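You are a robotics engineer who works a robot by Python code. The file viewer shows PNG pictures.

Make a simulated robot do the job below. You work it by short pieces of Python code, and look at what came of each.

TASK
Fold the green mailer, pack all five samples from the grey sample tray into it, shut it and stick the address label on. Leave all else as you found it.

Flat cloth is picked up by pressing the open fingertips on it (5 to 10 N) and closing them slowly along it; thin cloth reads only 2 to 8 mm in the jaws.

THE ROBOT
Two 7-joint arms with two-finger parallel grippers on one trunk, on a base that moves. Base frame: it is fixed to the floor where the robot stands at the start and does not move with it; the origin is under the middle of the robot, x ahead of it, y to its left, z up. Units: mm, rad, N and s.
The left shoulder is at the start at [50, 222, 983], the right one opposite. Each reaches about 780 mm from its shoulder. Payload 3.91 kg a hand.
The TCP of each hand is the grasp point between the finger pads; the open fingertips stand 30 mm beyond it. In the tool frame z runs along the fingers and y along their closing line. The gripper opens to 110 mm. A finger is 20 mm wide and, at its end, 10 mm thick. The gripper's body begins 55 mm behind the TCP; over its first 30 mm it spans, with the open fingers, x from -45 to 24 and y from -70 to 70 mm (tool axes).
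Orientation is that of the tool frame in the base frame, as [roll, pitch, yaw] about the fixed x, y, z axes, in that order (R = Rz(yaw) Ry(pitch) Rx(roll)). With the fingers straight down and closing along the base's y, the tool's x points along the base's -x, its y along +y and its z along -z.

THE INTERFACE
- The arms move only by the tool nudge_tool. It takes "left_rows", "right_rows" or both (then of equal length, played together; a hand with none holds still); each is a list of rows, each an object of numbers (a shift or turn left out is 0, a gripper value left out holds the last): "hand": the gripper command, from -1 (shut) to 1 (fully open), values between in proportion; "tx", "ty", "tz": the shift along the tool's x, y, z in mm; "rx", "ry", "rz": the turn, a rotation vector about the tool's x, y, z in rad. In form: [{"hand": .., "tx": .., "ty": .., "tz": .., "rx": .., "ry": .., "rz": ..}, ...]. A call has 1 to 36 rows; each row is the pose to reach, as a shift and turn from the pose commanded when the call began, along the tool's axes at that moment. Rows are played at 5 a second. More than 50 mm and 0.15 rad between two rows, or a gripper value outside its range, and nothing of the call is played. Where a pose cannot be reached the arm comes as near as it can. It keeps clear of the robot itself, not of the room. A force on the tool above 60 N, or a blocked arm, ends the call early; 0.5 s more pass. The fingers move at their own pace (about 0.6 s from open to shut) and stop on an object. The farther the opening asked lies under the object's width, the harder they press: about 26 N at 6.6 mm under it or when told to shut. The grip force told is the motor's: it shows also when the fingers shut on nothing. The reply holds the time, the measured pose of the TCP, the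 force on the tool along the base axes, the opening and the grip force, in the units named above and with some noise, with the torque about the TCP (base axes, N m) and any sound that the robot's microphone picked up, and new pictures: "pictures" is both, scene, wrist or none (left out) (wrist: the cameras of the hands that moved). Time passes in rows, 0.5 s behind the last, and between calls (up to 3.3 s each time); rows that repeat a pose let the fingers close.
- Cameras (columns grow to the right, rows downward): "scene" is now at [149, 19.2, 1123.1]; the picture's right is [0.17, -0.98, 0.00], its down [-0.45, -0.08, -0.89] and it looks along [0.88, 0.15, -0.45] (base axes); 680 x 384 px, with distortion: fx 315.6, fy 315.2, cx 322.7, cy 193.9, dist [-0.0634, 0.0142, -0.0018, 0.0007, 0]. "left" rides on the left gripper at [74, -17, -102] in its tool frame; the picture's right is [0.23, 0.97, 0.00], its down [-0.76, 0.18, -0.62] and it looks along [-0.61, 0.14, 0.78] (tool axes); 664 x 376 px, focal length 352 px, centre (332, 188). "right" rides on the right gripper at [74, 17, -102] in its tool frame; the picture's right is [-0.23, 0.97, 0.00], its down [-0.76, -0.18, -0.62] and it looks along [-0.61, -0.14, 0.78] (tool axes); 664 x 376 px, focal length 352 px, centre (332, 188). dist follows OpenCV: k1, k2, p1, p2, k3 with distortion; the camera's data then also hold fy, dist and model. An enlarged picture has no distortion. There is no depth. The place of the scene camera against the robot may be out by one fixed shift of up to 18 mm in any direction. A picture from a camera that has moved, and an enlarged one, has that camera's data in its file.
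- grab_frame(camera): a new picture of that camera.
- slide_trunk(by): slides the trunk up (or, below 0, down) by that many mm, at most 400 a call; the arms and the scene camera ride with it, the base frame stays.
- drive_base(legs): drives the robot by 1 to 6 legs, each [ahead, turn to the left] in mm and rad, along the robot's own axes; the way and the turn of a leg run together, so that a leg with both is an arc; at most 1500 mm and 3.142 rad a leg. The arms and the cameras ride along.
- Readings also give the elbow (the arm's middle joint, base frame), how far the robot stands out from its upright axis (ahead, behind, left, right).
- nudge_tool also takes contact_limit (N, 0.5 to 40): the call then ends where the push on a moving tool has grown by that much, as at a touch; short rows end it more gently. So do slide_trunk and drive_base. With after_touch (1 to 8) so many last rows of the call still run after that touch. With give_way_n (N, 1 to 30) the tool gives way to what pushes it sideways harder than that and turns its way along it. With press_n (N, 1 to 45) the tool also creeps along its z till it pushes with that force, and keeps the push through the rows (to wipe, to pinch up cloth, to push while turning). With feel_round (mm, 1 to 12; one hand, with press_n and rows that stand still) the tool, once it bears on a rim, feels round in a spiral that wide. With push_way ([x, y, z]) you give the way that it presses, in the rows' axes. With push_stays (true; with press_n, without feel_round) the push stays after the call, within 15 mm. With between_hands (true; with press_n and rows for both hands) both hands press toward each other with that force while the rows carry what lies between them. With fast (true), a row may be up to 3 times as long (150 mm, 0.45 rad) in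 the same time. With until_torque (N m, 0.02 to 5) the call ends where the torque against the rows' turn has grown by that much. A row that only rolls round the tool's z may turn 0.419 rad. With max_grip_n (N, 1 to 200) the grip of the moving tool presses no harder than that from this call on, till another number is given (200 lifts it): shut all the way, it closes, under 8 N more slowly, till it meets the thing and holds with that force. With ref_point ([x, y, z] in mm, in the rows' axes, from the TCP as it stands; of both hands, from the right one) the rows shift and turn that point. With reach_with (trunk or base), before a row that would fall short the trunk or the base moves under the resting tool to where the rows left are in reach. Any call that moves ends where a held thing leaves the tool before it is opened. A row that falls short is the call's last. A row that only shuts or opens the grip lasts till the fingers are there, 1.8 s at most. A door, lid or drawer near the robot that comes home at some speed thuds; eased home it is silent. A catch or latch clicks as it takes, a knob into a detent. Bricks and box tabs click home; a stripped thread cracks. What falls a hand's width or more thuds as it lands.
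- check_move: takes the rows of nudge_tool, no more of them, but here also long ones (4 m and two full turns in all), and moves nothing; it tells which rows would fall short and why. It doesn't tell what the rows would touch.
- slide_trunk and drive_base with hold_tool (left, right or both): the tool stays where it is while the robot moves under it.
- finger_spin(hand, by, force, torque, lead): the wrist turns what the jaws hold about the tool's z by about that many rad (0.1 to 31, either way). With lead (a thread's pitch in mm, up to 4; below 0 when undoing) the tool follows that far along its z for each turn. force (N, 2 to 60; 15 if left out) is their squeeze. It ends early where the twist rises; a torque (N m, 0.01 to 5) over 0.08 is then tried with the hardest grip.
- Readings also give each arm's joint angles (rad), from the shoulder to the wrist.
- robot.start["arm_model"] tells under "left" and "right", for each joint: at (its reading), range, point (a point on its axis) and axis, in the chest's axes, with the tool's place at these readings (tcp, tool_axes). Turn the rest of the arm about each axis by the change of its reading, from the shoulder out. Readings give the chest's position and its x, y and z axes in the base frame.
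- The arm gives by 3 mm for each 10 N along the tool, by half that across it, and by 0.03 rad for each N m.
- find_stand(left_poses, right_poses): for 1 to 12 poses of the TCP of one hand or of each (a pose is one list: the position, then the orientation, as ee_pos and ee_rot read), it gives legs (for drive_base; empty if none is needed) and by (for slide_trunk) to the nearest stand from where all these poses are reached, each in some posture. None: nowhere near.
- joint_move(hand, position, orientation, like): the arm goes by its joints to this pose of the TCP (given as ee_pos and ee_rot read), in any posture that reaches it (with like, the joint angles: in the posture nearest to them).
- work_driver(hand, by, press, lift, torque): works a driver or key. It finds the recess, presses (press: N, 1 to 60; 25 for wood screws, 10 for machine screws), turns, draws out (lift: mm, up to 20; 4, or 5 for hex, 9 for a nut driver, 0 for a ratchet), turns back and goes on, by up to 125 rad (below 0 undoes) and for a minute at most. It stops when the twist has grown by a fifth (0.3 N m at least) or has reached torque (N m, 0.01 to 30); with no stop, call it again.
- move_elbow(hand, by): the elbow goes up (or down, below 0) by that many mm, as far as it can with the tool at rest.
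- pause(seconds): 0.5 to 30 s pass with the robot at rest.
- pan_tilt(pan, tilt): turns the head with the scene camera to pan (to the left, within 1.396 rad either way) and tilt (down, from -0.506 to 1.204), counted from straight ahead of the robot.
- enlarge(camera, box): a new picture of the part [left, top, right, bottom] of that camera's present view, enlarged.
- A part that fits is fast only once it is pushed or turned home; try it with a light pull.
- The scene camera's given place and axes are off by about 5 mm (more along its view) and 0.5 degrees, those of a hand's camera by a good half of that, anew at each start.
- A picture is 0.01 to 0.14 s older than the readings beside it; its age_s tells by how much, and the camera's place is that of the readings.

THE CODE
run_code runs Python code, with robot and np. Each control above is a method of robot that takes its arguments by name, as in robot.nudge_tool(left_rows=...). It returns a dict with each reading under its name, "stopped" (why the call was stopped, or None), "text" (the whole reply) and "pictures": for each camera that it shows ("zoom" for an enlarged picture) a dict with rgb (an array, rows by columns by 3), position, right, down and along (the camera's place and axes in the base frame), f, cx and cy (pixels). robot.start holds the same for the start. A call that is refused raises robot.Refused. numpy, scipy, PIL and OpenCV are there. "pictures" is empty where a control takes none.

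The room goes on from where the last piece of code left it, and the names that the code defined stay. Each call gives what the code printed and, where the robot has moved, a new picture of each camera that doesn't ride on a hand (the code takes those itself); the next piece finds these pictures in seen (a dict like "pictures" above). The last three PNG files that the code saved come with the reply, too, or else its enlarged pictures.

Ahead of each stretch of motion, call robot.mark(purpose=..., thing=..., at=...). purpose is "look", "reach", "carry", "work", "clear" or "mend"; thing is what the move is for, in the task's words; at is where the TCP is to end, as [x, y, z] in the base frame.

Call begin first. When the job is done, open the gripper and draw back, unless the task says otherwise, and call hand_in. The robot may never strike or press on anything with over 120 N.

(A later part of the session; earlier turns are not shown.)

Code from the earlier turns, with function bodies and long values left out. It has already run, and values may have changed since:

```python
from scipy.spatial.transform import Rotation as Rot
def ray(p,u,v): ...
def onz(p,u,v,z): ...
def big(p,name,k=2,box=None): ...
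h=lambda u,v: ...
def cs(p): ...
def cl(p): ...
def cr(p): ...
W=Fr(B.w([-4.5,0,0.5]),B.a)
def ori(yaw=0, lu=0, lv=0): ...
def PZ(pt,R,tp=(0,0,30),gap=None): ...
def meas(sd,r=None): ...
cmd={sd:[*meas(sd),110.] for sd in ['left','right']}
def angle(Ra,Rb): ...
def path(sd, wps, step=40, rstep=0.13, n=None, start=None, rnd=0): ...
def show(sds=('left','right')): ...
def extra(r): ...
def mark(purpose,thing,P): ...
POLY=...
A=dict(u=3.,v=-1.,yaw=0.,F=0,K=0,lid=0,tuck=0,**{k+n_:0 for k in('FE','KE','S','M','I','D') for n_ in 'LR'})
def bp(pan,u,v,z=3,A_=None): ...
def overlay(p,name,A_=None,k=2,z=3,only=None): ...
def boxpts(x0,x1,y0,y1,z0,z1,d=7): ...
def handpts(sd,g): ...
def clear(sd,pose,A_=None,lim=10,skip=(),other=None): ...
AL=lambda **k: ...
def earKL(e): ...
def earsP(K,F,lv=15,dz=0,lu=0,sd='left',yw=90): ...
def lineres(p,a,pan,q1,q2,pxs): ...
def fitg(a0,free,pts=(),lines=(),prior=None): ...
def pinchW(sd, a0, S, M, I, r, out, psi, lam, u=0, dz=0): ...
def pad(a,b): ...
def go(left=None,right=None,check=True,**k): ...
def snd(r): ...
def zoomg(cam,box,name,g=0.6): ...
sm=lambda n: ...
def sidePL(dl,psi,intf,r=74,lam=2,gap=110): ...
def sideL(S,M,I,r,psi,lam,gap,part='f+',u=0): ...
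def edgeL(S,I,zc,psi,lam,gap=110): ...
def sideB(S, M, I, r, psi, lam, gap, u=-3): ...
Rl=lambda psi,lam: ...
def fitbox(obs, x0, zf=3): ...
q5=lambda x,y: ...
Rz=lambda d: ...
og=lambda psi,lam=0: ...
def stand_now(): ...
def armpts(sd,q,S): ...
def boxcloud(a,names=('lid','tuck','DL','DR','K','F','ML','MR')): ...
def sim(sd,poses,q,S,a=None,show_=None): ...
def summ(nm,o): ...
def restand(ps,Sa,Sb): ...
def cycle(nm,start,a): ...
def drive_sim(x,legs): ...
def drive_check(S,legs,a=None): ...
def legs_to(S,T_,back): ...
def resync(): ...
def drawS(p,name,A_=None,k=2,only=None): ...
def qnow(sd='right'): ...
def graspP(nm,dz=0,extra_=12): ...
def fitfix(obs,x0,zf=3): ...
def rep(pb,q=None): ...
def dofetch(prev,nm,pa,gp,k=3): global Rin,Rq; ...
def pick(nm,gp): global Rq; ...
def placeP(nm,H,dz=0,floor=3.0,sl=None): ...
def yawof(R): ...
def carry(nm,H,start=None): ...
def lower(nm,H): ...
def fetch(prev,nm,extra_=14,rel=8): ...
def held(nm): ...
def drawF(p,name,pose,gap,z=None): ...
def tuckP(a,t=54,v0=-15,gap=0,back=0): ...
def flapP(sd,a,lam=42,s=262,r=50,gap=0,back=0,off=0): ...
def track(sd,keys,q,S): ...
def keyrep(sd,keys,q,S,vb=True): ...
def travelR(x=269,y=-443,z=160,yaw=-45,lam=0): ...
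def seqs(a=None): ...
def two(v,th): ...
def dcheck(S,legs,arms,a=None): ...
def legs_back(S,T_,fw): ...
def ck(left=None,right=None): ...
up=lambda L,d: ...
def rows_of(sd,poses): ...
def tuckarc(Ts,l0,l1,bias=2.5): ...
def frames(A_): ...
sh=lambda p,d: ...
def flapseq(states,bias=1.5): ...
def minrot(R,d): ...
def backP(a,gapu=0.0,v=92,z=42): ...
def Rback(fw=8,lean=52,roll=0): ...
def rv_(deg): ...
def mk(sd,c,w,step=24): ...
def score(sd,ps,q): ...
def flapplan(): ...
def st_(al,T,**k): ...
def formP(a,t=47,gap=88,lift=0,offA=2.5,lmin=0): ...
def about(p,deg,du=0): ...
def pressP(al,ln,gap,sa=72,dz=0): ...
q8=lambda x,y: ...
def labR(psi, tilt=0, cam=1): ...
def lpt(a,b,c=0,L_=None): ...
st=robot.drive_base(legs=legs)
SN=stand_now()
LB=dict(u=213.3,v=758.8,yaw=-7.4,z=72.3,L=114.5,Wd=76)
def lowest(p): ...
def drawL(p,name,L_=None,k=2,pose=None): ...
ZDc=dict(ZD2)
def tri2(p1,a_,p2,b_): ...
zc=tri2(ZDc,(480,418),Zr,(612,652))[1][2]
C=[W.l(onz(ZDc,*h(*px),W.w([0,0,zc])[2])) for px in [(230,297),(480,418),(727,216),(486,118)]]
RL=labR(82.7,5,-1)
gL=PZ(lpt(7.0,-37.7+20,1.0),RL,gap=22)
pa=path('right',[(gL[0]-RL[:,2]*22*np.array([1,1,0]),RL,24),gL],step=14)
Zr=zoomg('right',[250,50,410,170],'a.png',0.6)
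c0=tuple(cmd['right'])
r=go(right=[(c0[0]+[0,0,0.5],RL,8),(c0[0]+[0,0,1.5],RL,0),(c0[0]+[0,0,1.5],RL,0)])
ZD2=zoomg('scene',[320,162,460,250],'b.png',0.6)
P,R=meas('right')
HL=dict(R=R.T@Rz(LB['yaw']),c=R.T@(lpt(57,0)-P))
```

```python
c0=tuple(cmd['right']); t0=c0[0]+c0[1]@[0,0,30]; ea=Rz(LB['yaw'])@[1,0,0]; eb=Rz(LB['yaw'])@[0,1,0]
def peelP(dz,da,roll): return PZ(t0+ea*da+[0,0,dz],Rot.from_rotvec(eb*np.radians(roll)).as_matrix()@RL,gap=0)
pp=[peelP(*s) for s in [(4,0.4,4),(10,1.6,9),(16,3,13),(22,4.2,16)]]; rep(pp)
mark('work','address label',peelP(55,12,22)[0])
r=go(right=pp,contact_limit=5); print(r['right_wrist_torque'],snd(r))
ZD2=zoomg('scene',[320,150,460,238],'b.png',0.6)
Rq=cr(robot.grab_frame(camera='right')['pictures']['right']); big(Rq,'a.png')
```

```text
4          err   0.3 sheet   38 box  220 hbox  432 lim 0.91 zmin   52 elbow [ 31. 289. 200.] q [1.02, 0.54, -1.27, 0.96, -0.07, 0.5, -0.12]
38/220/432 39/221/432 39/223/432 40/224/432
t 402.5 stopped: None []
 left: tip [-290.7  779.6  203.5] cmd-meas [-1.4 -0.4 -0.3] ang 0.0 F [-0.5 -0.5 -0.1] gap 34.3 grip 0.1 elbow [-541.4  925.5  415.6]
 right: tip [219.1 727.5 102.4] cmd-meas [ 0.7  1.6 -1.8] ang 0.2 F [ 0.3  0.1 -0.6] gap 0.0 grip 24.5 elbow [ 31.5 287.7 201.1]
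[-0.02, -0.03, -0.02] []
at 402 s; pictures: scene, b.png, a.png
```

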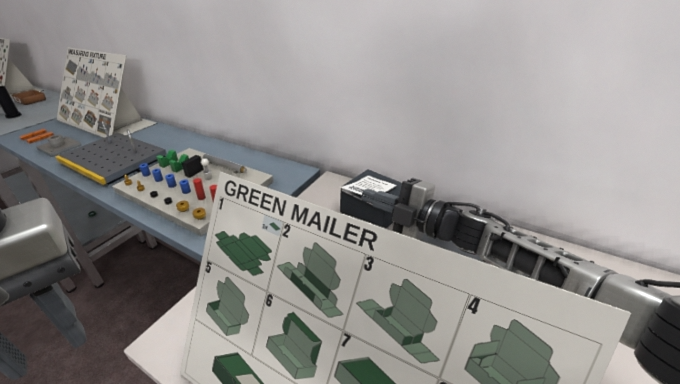

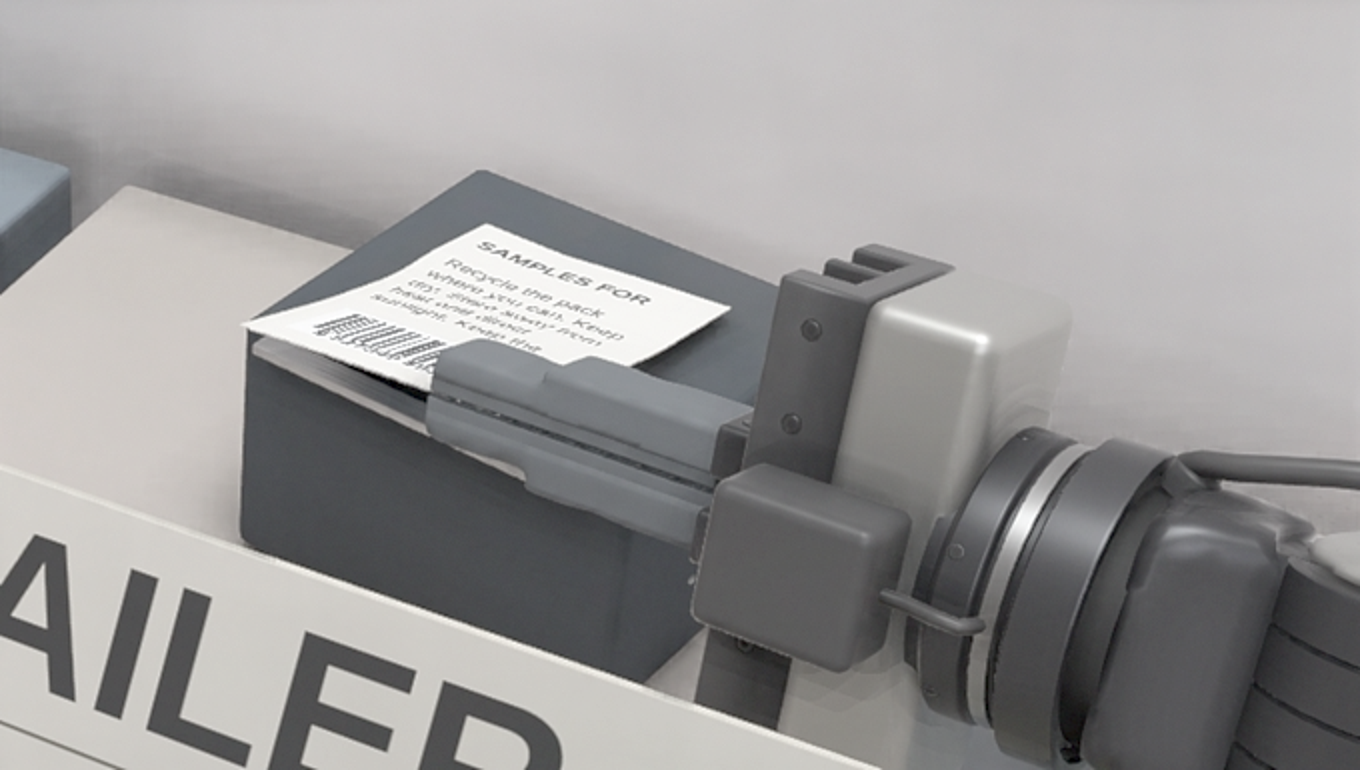

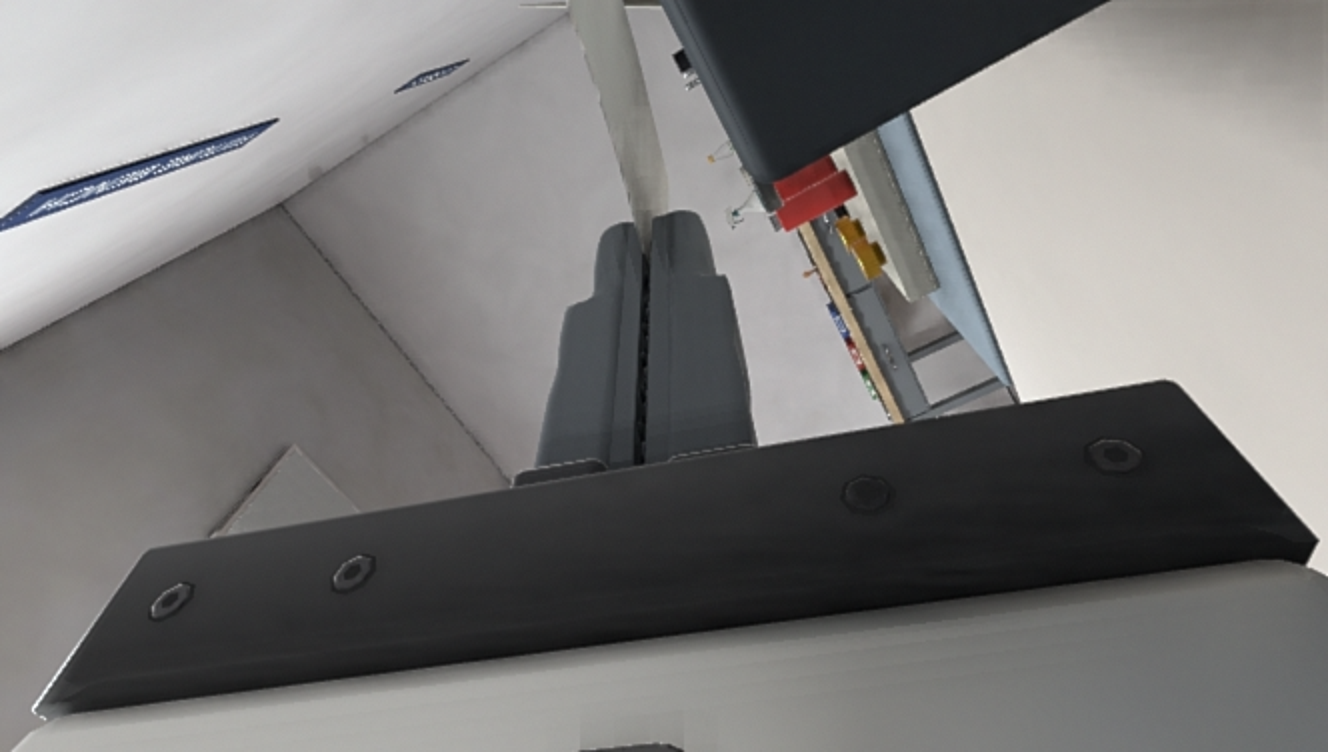

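```python
pp=[peelP(*s) for s in [(30,6.5,19),(40,10,22),(50,14,24),(62,18,24)]]; rep(pp)
r=go(right=pp,contact_limit=5); print(r['right_wrist_torque'],snd(r))
ZD2=zoomg('scene',[320,135,460,223],'b.png',0.6)
Rq=cr(robot.grab_frame(camera='right')['pictures']['right']); big(Rq,'a.png')
```

```text
4          err   0.2 sheet   41 box  226 hbox  432 lim 0.93 zmin   77 elbow [ 43. 286. 227.] q [1.13, 0.57, -1.35, 0.98, -0.05, 0.51, 0.1]
41/226/432 41/228/432 41/231/433 42/234/434
t 404.6 stopped: None []
 left: tip [-290.7  779.5  203.5] cmd-meas [-1.4 -0.3 -0.3] ang 0.0 F [0.8 0.7 0.3] gap 34.3 grip 0.0 elbow [-540.4  922.   417.4]
 right: tip [233.  726.9 141. ] cmd-meas [ 0.5  0.3 -0.4] ang 0.2 F [ 0.4  0.1 -0.3] gap 0.0 grip 24.8 elbow [ 45.4 284.4 226.1]
[0.02, -0.02, 0.05] []
at 405 s; pictures: scene, b.png, a.png
```

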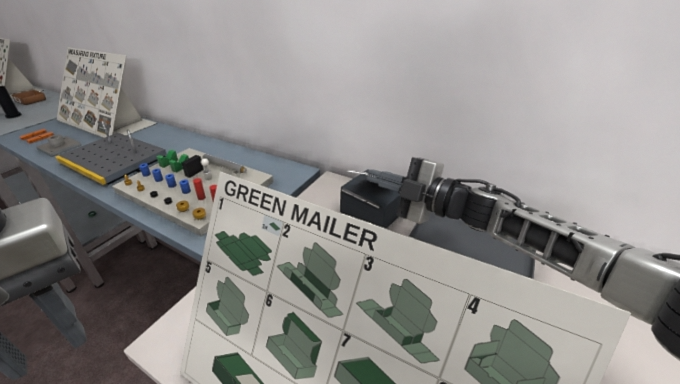

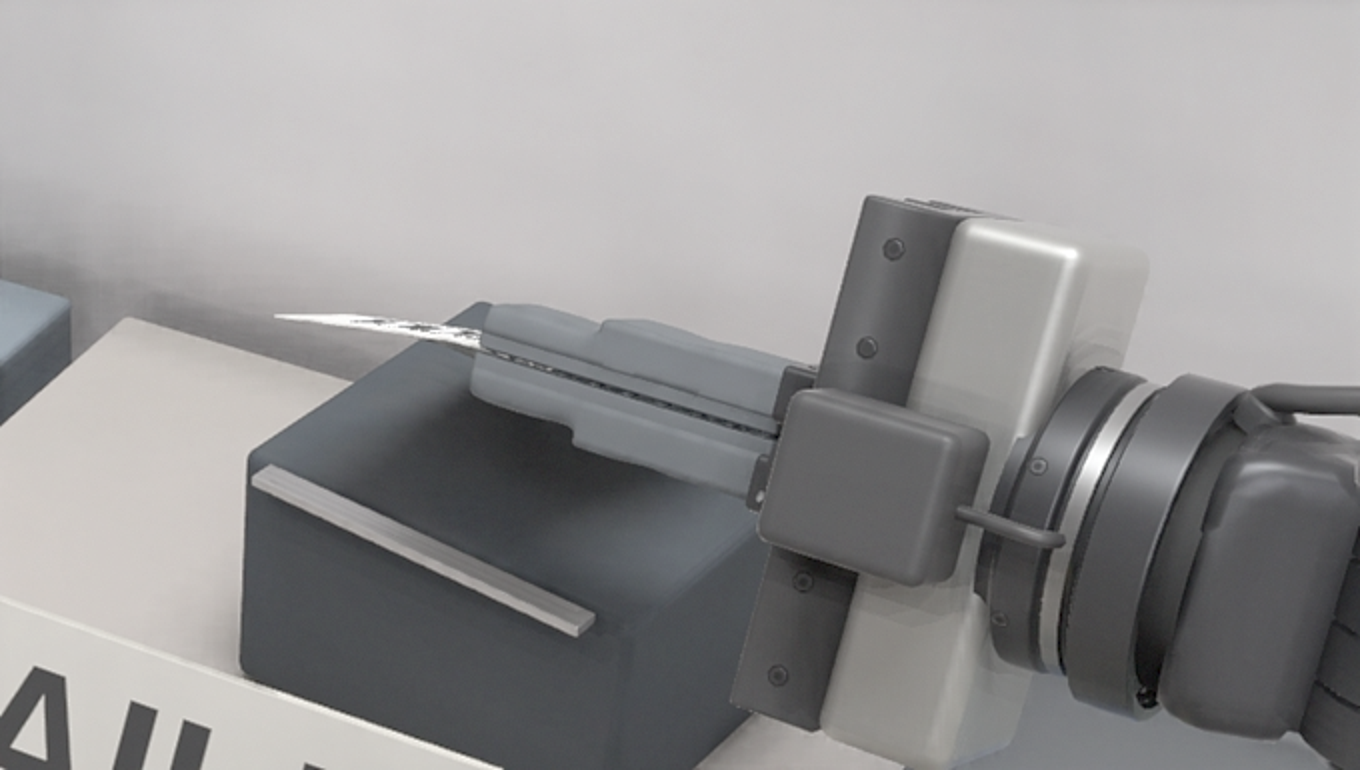

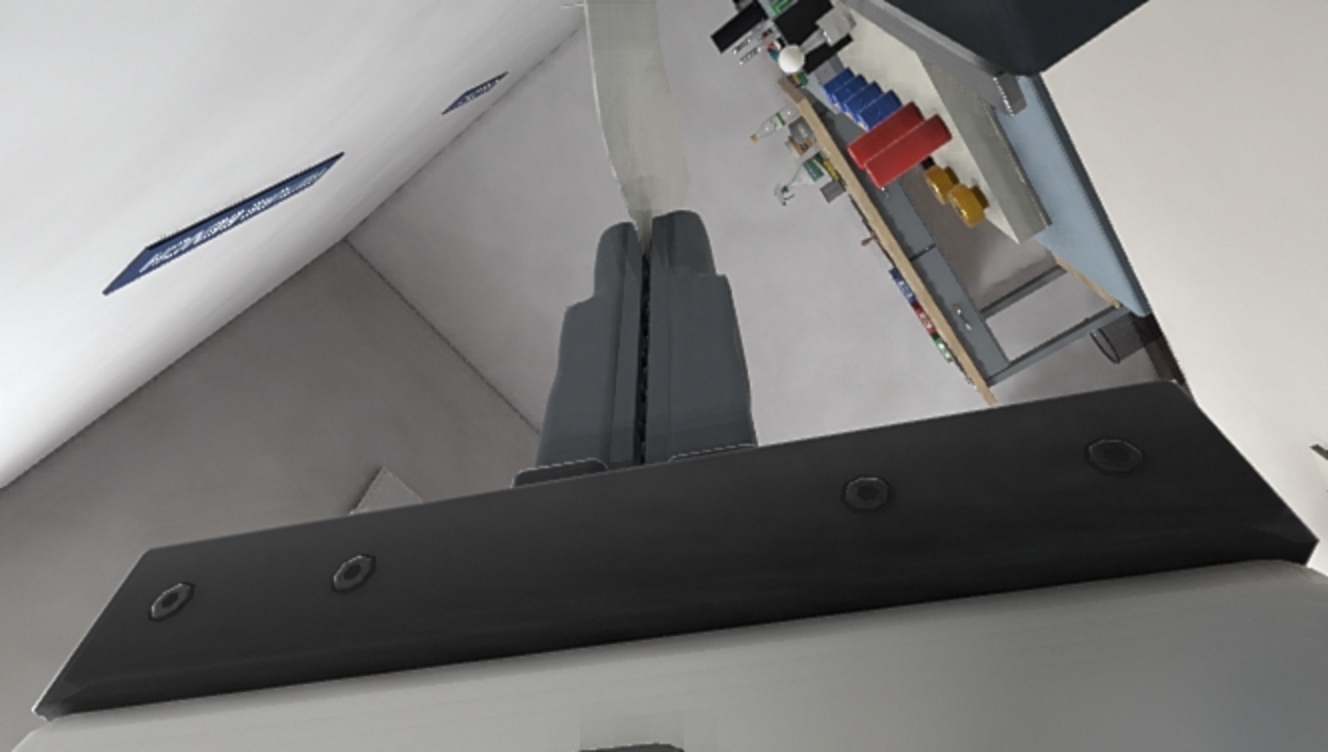

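```python
_hp0=handpts
HOLD=True
def handpts(sd,g):
    D=_hp0(sd,g)
    if sd=='right' and HOLD: D['label']=boxpts(-8,108,-4,14,10,87,6)
    return D
def rollR(psi,tilt,roll): return labR(psi,tilt,-1)@Rot.from_rotvec([0,0,np.radians(roll)]).as_matrix()
print(np.degrees(angle(rollR(82.7,5,24),cmd['right'][1])).round(1))
trR=PZ([105,275,200],rollR(102,45,5),gap=0)
pb=path('right',[PZ([222,650,156],rollR(84,8,18),gap=0),PZ([195,520,172],rollR(92,24,10),gap=0),trR],rnd=0.9,step=36)
pb=path('right',[(cmd['right'][0]+[-1,-10,3],cmd['right'][1],0)],n=1)+pb
o=rep(pb); print([round(float(x['q'][5]),1) for x in o]); ck(right=pb)
b=W.l(np.r_[st['robot x, y, heading'][:2],859]); Sb4=(b[0],b[1],SN[2],SN[3])
arms={'right':(trR,o[-1]['q']),'left':(tuple(cmd['left']),np.array(st['left_joint angles']))}
for fw in (170,210,250):
    L_=legs_back(Sb4,(-430,-110,0),fw); print(fw,np.round(L_,2).tolist(),dcheck(Sb4,L_,arms))
```

```text
2.1
15         err   0.3 sheet   51 box  182 hbox  198 lim 0.57 zmin  111 elbow [-121.   -1.  325.] q [1.7, 1.84, -1.6, 1.77, -0.84, 1.43, 0.38]
51/225/424 70/207/402 93/187/371 112/182/343 128/185/319 142/191/301 153/195/287 162/197/274 169/197/264 161/198/258 156/200/255 157/202/244 165/205/228 167/209/214 169/213/198
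[0.5, 0.5, 0.4, 0.4, 0.5, 0.6, 0.7, 0.7, 0.8, 0.9, 1.0, 1.1, 1.2, 1.3, 1.4]
every row is in reach
170 [[-616.33, 1.25], [0.0, -1.84], [170.0, 0.0]] ({'right': array([ 2., 73.]), 'left': array([192., 194.])}, array([-430. , -110.1,   -0. ]))
210 [[-624.51, 1.12], [0.0, -1.71], [210.0, 0.0]] ({'right': array([ 2., 76.]), 'left': array([191., 194.])}, array([-430. , -110.1,    0. ]))
250 [[-635.99, 1.0], [0.0, -1.59], [250.0, 0.0]] ({'right': array([ 2., 94.]), 'left': array([189., 194.])}, array([-430. , -110.1,   -0. ]))
at 405 s; pictures: scene
```

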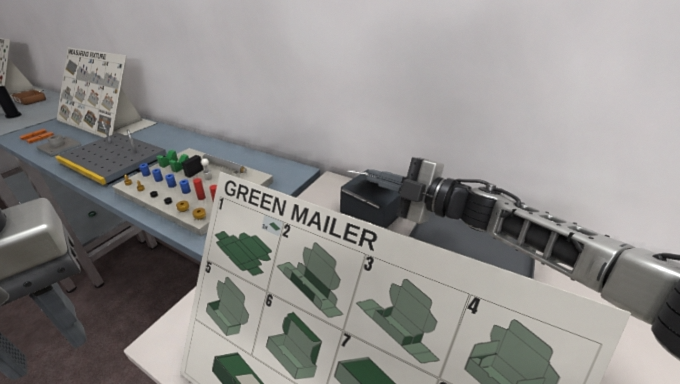

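```python
for tp in ([70,170,200],[50,130,200],[20,130,205]):
    trR=PZ(tp,rollR(100,45,5),gap=0)
    pb=path('right',[(cmd['right'][0]+[-1,-10,3],cmd['right'][1],0)],n=1)
    pb+=path('right',[PZ([222,650,156],rollR(84,8,18),gap=0),PZ([195,520,172],rollR(92,24,10),gap=0),trR],rnd=0.9,step=38,start=pb[0])
    o=sim('right',pb,qnow(),SN); summ(str(tp),o)
    arms['right']=(trR,o[-1]['q'])
    for fw in (180,240):
        L_=legs_back(Sb4,(-430,-110,0),fw); print('  ',fw,dcheck(Sb4,L_,arms))
```

```text
[70, 170, 200] err   0.3 sheet   51 box  181 hbox  145 lim 0.38 zmin  111 elbow [-188.  -20.  327.] q [1.63, 2.07, -1.52, 1.68, -0.8, 1.62, 0.17]
   180 ({'right': array([23., 74.]), 'left': array([192., 194.])}, array([-430. , -110.1,   -0. ]))
   240 ({'right': array([89., 89.]), 'left': array([190., 194.])}, array([-430. , -110.1,   -0. ]))
[50, 130, 200] err   0.3 sheet   51 box  181 hbox  138 lim 0.30 zmin  111 elbow [-211.  -23.  332.] q [1.59, 2.14, -1.51, 1.63, -0.79, 1.7, 0.07]
   180 ({'right': array([61., 75.]), 'left': array([192., 194.])}, array([-430. , -110.1,   -0. ]))
   240 ({'right': array([133.,  90.]), 'left': array([190., 194.])}, array([-430. , -110.1,   -0. ]))
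[20, 130, 205] err   0.3 sheet   51 box  181 hbox  142 lim 0.29 zmin  111 elbow [-240.  -24.  332.] q [1.59, 2.24, -1.49, 1.73, -0.78, 1.71, 0.09]
   180 ({'right': array([85., 82.]), 'left': array([192., 194.])}, array([-430. , -110.1,   -0. ]))
   240 ({'right': array([151., 112.]), 'left': array([190., 194.])}, array([-430. , -110.1,   -0. ]))
at 405 s; pictures: none, as the robot has not moved
```

```python
trR=PZ([30,130,205],rollR(100,45,5),gap=0)
pb=path('right',[(cmd['right'][0]+[-1,-10,3],cmd['right'][1],0)],n=1)
pb+=path('right',[PZ([222,650,156],rollR(84,8,18),gap=0),PZ([195,520,172],rollR(92,24,10),gap=0),trR],rnd=0.9,step=38,start=pb[0])
pb+=[pb[-1]]; pb[-2]=(pb[-3][0]*0.3+pb[-1][0]*0.7,pb[-1][1],0)
mark('carry','address label',bp('base',-47,-36,108))
r=go(right=pb); print(snd(r))
Rq=cr(robot.grab_frame(camera='right')['pictures']['right']); big(Rq,'a.png')
legs=legs_back(Sb4,(-430,-110,0),210); dc=drive_check(Sb4,legs); print(legs,dc)
if not r['stopped'] and min(dc[0]['right'])>50:
    st=robot.drive_base(legs=legs); print(st['stopped'],extra(st),st['time'])
    HD=st['robot x, y, heading'][2]; resync(); show(); SF=stand_now(); print(SF)
    Sx=cs(st['pictures']['scene']); overlay(Sx,'b.png',A)
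    Rq=cr(robot.grab_frame(camera='right')['pictures']['right']); big(Rq,'c.png')
```

```text
t 408.9 stopped: None []
 left: tip [-290.6  779.5  203.4] cmd-meas [-1.5 -0.4 -0.2] ang 0.0 F [-0.1 -0.3 -0.5] gap 34.3 grip 0.1 elbow [-541.4  926.7  414.5]
 right: tip [ 29.6 129.9 207. ] cmd-meas [ 0.4  0.1 -2. ] ang 0.1 F [-0.1  0.   0.1] gap 0.0 grip 24.2 elbow [-233.6  -23.8  334.7]
[]
[[-624.5065614875637, 1.1226344495244795], [0.0, -1.710838507295486], [210.0, 0.0]] ({'left': array([191., 194.]), 'right': array([112.,  89.])}, array([-430. , -110.1,    0. ]))
None ['cut short: leg 1'] 418.0
 left: tip [-151.2  124.4  202.7] cmd-meas [ 0.  -0.2  0.3] ang 0.0 F [-0.   0.5 -0.7] gap 34.3 grip 0.0 elbow [-285.2  381.7  418.2]
 right: tip [-239.1 -594.7  206.5] cmd-meas [ 0.  -0.1 -0.3] ang 0.0 F [-0.   0.2  0.8] gap 0.0 grip 24.5 elbow [-542.  -581.9  334. ]
(np.float64(-432.04020783508116), np.float64(-106.79853436870803), np.float64(0.47005788516018043), np.float64(333.29999999999995))
at 418 s; pictures: scene, a.png, b.png, c.png
```

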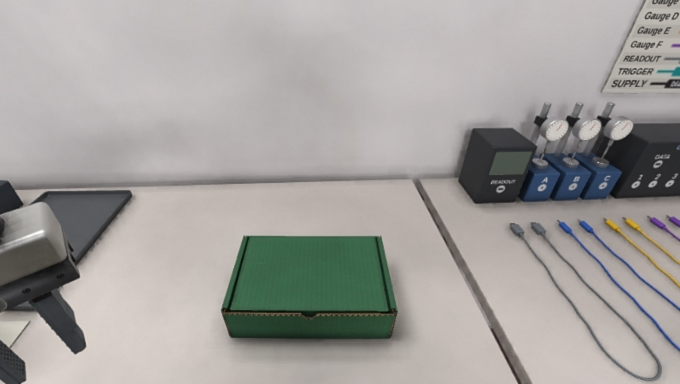

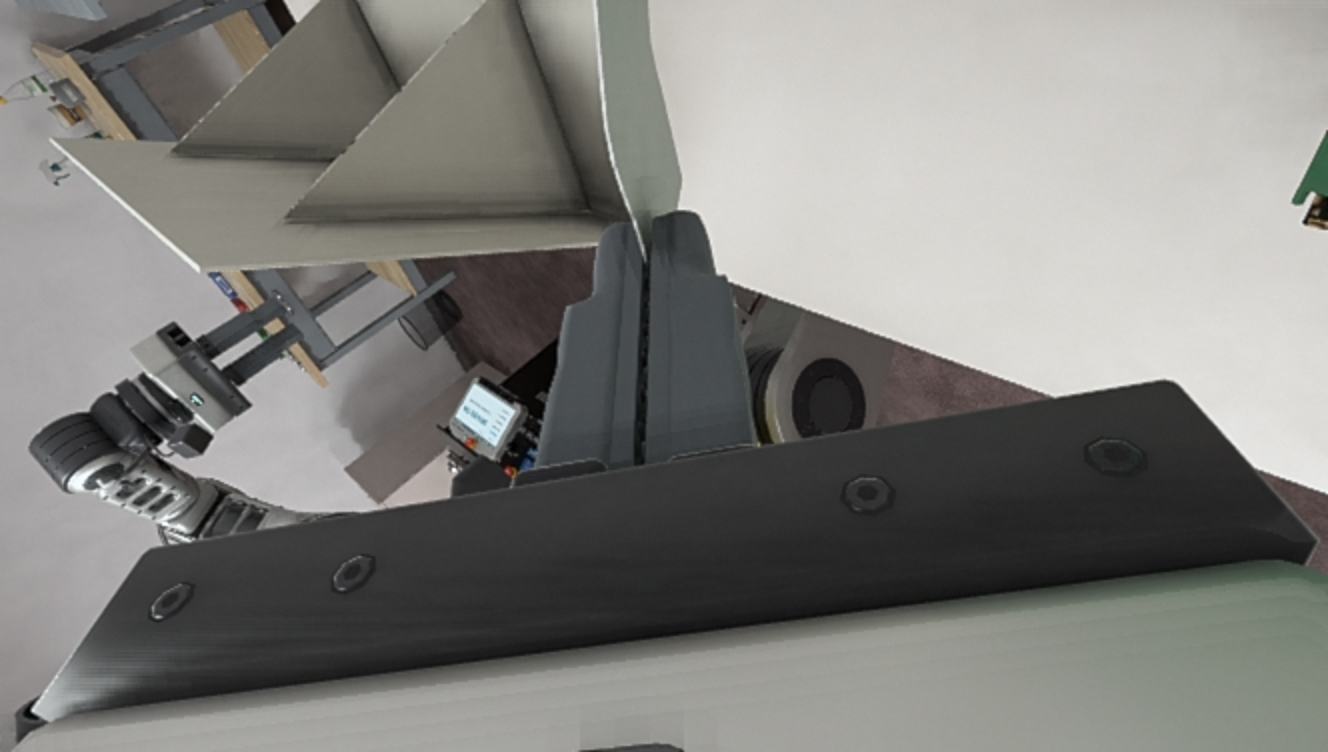

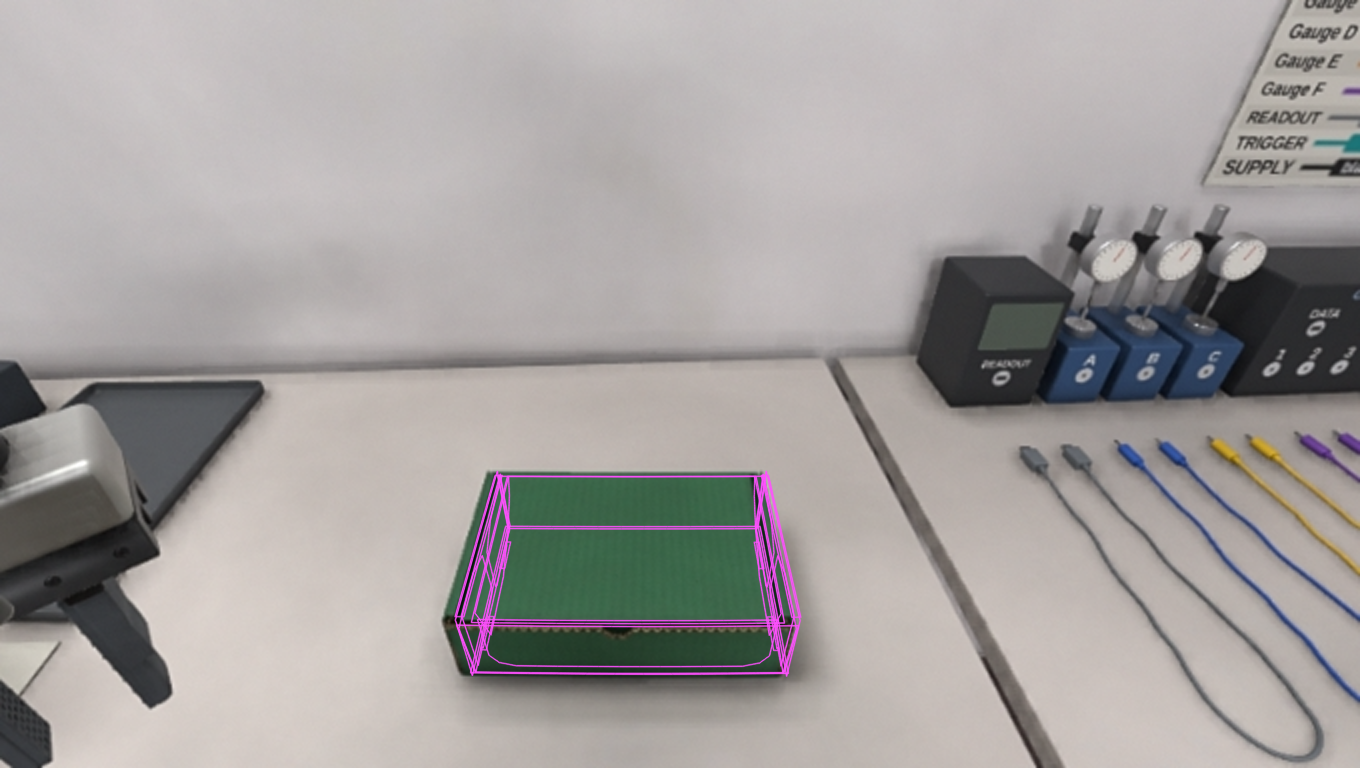

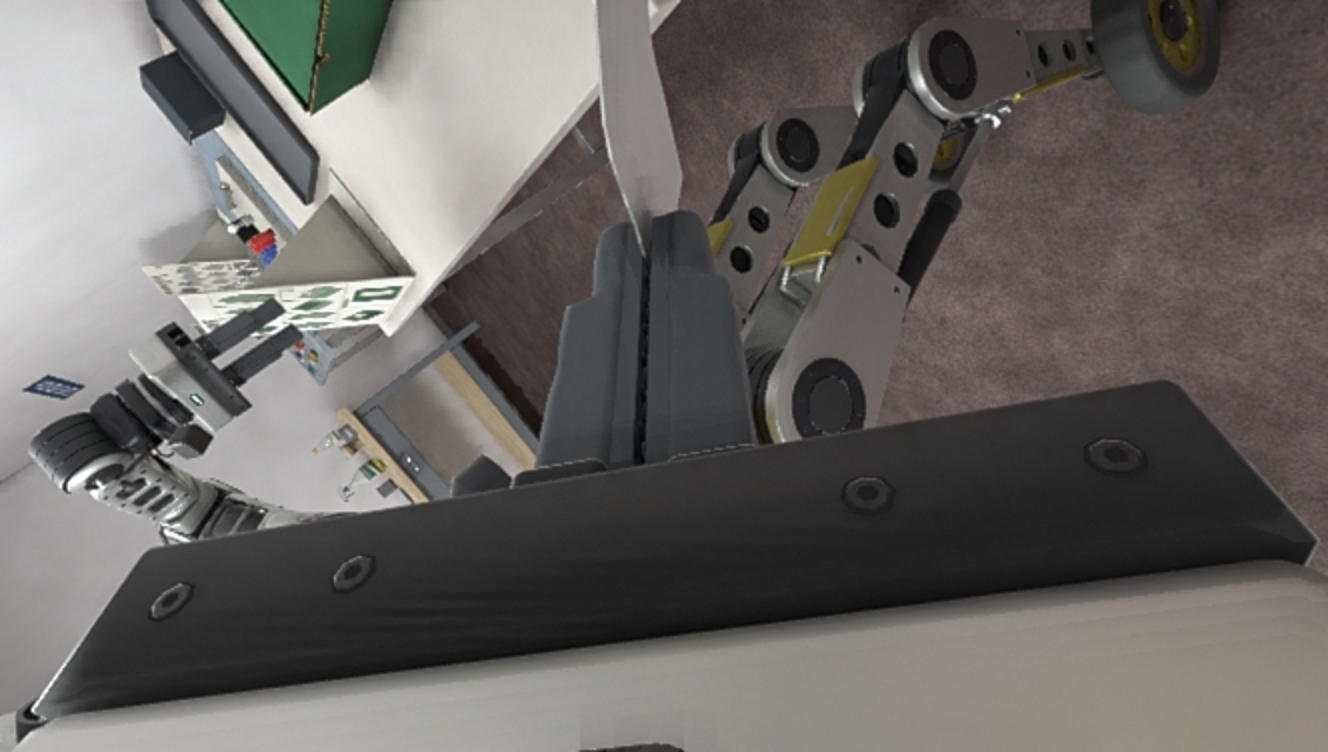

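```python
ps=cs(robot.grab_frame(camera='scene')['pictures']['scene']); overlay(ps,'s.png',only=['lid'])
pr=cr(robot.grab_frame(camera='right')['pictures']['right']); big(pr,'r.png')
pl=cl(robot.grab_frame(camera='left')['pictures']['left']); overlay(pl,'l.png',only=['lid'])
print(meas('right'),meas('left'),cmd)
```

```text
(array([-247.5, -614.2,  227.7]), array([[ 0.9, -0.4,  0.3],
       [-0.5, -0.6,  0.7],
       [-0.1, -0.7, -0.7]])) (array([-151.2,  124.5,  232.7]), array([[-0.8, -0.7,  0. ],
       [-0.7,  0.8, -0. ],
       [ 0. , -0. , -1. ]])) {'left': [array([-151.1,  124.3,  233. ]), array([[-0.8, -0.7,  0. ],
       [-0.7,  0.8, -0. ],
       [ 0. , -0. , -1. ]]), 34.0], 'right': [array([-247.4, -614.3,  227.4]), array([[ 0.9, -0.4,  0.3],
       [-0.5, -0.6,  0.7],
       [-0.1, -0.7, -0.7]]), 0.0]}
at 418 s; pictures: s.png, r.png, l.png
```

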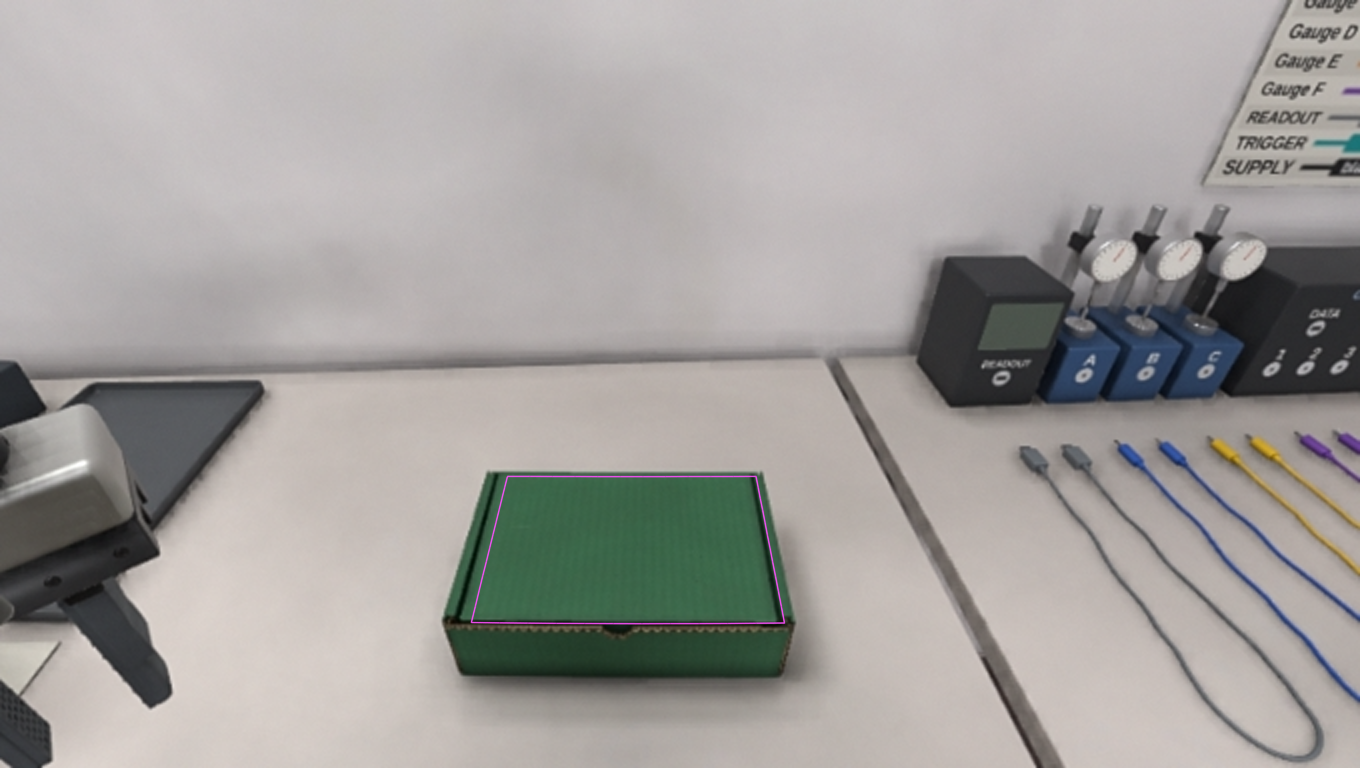

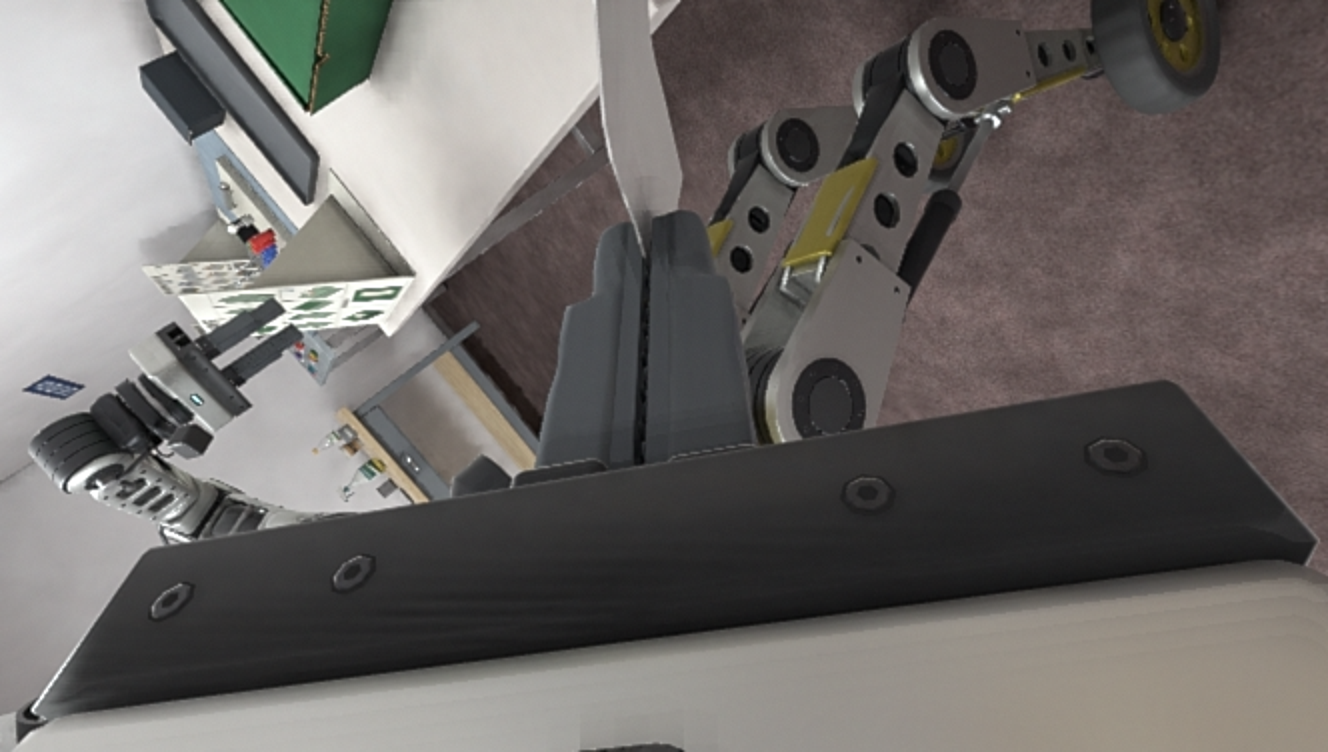

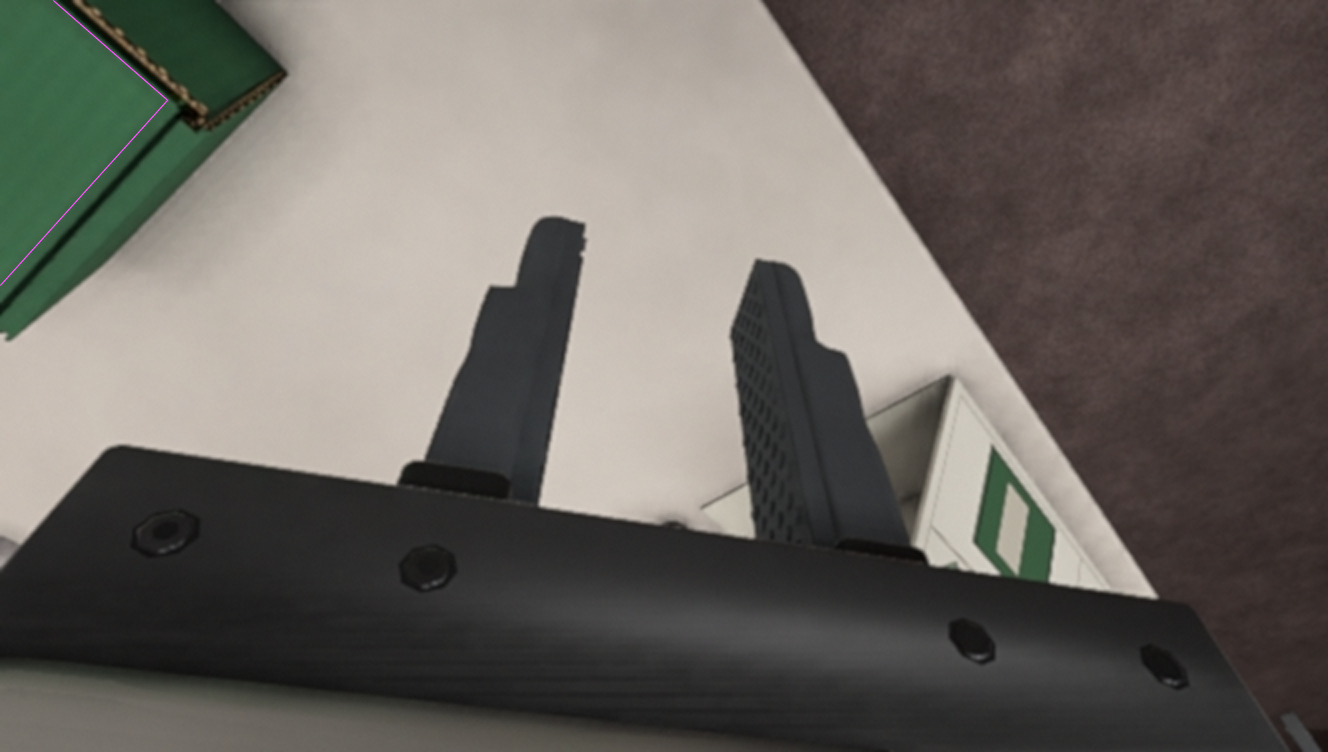

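```python
Zl=zoomg('left',[40,10,160,90],'zl.png',0.8)
Zs=zoomg('scene',[210,220,410,345],'zs.png',0.8)
print(W.l(onz(pl,*h(180,112),W.w([0,0,76])[2])), bp('lid',0,0), POLY['lid'])
print(frames(A)['lid'])
A2=dict(A); A2['v']=-89.
def BX(u,v,z,A_=None):
    A_=A_ or A2; return np.array([A_['u'],A_['v'],0])+Rz(A_['yaw'])@[u,v,z]
for tilt,roll,zz in [(18,8,108),(20,6,106),(22,6,104),(24,5,102),(26,5,100)]:
    R=rollR(90.3,tilt,roll); p=PZ(BX(-50,-36,zz),R,gap=12)
    X=np.array([[-8,0,10],[107,0,10],[107,0,86],[-8,0,86]])@R.T+p[0]
    print(tilt,roll,zz,clear('right',p,A2,lim=15),(X-BX(0,0,76)).round().tolist())
    o=sim('right',path('right',[PZ(BX(-50,-60,160),R),p]),qnow('right'),SF,A2); summ('r',o)
```

```text
[-8.4 26.9 76. ] [301.3 -91.8  76.4] [(151, -114), (304, -114), (304, 114), (151, 114)]
[[ -1.   -0.    0.  301.3]
 [ -0.    1.    0.  -91.8]
 [ -0.    0.   -1.   79.4]
 [  0.    0.    0.    1. ]]
18 8 108 ['body-F 13', 'body-FER 12', 'body-SR 9', 'body-MR 9', 'body-IR 15', 'label-lid -1'] [[-58.0, -55.0, 39.0], [56.0, -59.0, 24.0], [56.0, 13.0, 1.0], [-58.0, 17.0, 16.0]]
r          err   0.0 sheet  471 box  112 hbox    1 lim 0.37 zmin  126 elbow [-166. -527.  272.] q [1.3, 0.8, -1.72, 1.6, -0.31, 0.68, 0.0]
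20 6 106 ['body-F 15', 'body-FER 14', 'body-SR 10', 'body-MR 10', 'label-lid -1'] [[-58.0, -55.0, 38.0], [57.0, -58.0, 26.0], [56.0, 13.0, 0.0], [-58.0, 17.0, 12.0]]
r          err   0.0 sheet  472 box  113 hbox    1 lim 0.37 zmin  131 elbow [-165. -527.  274.] q [1.31, 0.8, -1.71, 1.61, -0.37, 0.67, 0.03]
22 6 104 ['body-SR 12', 'body-MR 12', 'label-lid -1'] [[-58.0, -55.0, 36.0], [57.0, -58.0, 25.0], [56.0, 12.0, -3.0], [-58.0, 16.0, 8.0]]
r          err   0.0 sheet  474 box  115 hbox    1 lim 0.37 zmin  136 elbow [-165. -526.  276.] q [1.32, 0.8, -1.7, 1.62, -0.44, 0.67, 0.1]
24 5 102 ['f+-lid 14', 'body-SR 13', 'body-MR 13', 'label-lid -1'] [[-58.0, -54.0, 35.0], [57.0, -58.0, 26.0], [57.0, 12.0, -5.0], [-58.0, 15.0, 4.0]]
r          err   0.0 sheet  475 box  116 hbox    1 lim 0.37 zmin  142 elbow [-164. -526.  277.] q [1.33, 0.8, -1.7, 1.63, -0.51, 0.66, 0.15]
26 5 100 ['f+-lid 13', 'body-SR 14', 'body-MR 14', 'label-lid -1'] [[-58.0, -54.0, 33.0], [57.0, -58.0, 24.0], [57.0, 11.0, -9.0], [-58.0, 14.0, 0.0]]
r          err   0.0 sheet  476 box  117 hbox    0 lim 0.37 zmin  147 elbow [-163. -525.  279.] q [1.33, 0.79, -1.69, 1.64, -0.58, 0.66, 0.22]
at 418 s; pictures: zl.png, zs.png
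```

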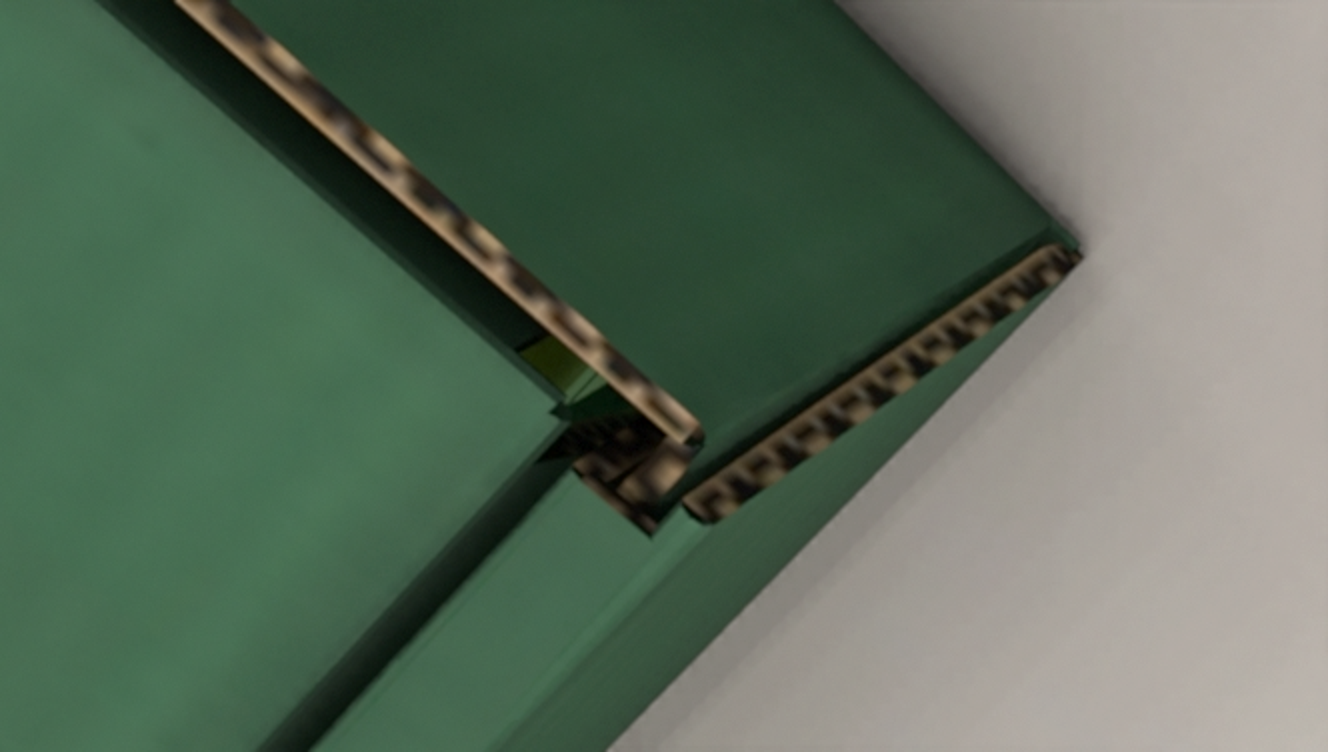

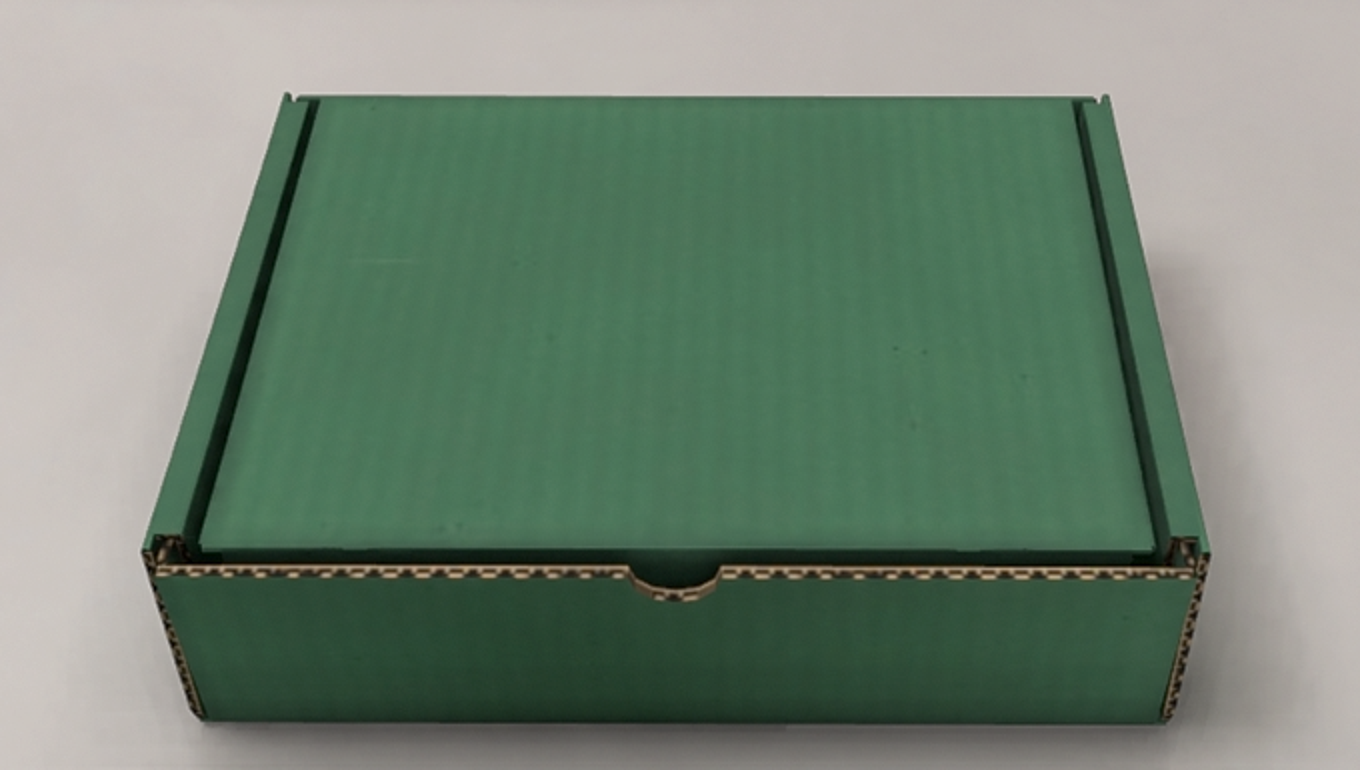

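```python
A.update(u=73.5,v=-89.); A2=A
RL=rollR(90.3,19,8)
pR=path('right',[PZ(BX(-70,-110,170),RL),PZ(BX(-50,-37,138),RL)],step=36,rnd=1.5)
summ('R',sim('right',pR,qnow('right'),SF,A)); print(len(pR),[clear('right',p,A,lim=15) for p in pR[-5:]])
for yaw in (45,30,60,0,-45):
    RP=ori(yaw)
    pL=path('left',[PZ(BX(20,50,175),RP,gap=18),PZ(BX(36,10,145),RP)],n=len(pR),rnd=1.5)
    o=sim('left',pL+path('left',[PZ(BX(36,-1,76),RP),PZ(BX(40,-45,76),RP),PZ(BX(-45,-45,76),RP),PZ(BX(-45,10,76),RP)],start=pL[-1]),qnow('left'),SF,A); summ(str(yaw),o)
    print(clear('left',PZ(BX(36,-1,76),RP,gap=18),A,skip=('lid',),other=PZ(BX(-50,-37,107),RL,gap=12)))
```

```text
R          err   0.0 sheet  469 box  135 hbox   19 lim 0.36 zmin  160 elbow [-166. -533.  295.] q [1.41, 0.83, -1.76, 1.67, -0.31, 0.67, 0.09]
16 [[], [], [], [], []]
45         err   0.1 sheet  192 box  173 hbox    3 lim 0.17 zmin  246 elbow [-96. 161. 397.] q [1.82, 0.2, -2.04, 1.49, -1.27, 1.19, -1.19]
['f+-other 2', 'f--other 2', 'cam-other 12']
30         err   0.1 sheet  190 box  173 hbox    3 lim 0.17 zmin  246 elbow [-95. 163. 393.] q [1.8, 0.21, -2.01, 1.49, -1.29, 1.21, -1.45]
['f+-other 2', 'f--other 1', 'cam-other 18']
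60         err   0.1 sheet  194 box  173 hbox    3 lim 0.17 zmin  246 elbow [-97. 159. 401.] q [1.83, 0.2, -2.06, 1.49, -1.25, 1.18, -0.94]
['f+-other 1', 'f--other 1', 'cam-other 15']
0          err   0.1 sheet  185 box  173 hbox    3 lim 0.17 zmin  246 elbow [-95. 166. 385.] q [1.78, 0.22, -1.97, 1.49, -1.33, 1.24, -1.96]
['f+-other 1', 'f--other 1']
-45        err  27.4 sheet  177 box  173 hbox    3 lim 0.02 zmin  246 elbow [-93. 176. 356.] q [1.66, 0.26, -1.82, 1.49, -1.46, 1.35, -2.73]
['f+-other 2', 'f--other 2']
at 418 s; pictures: none, as the robot has not moved
```

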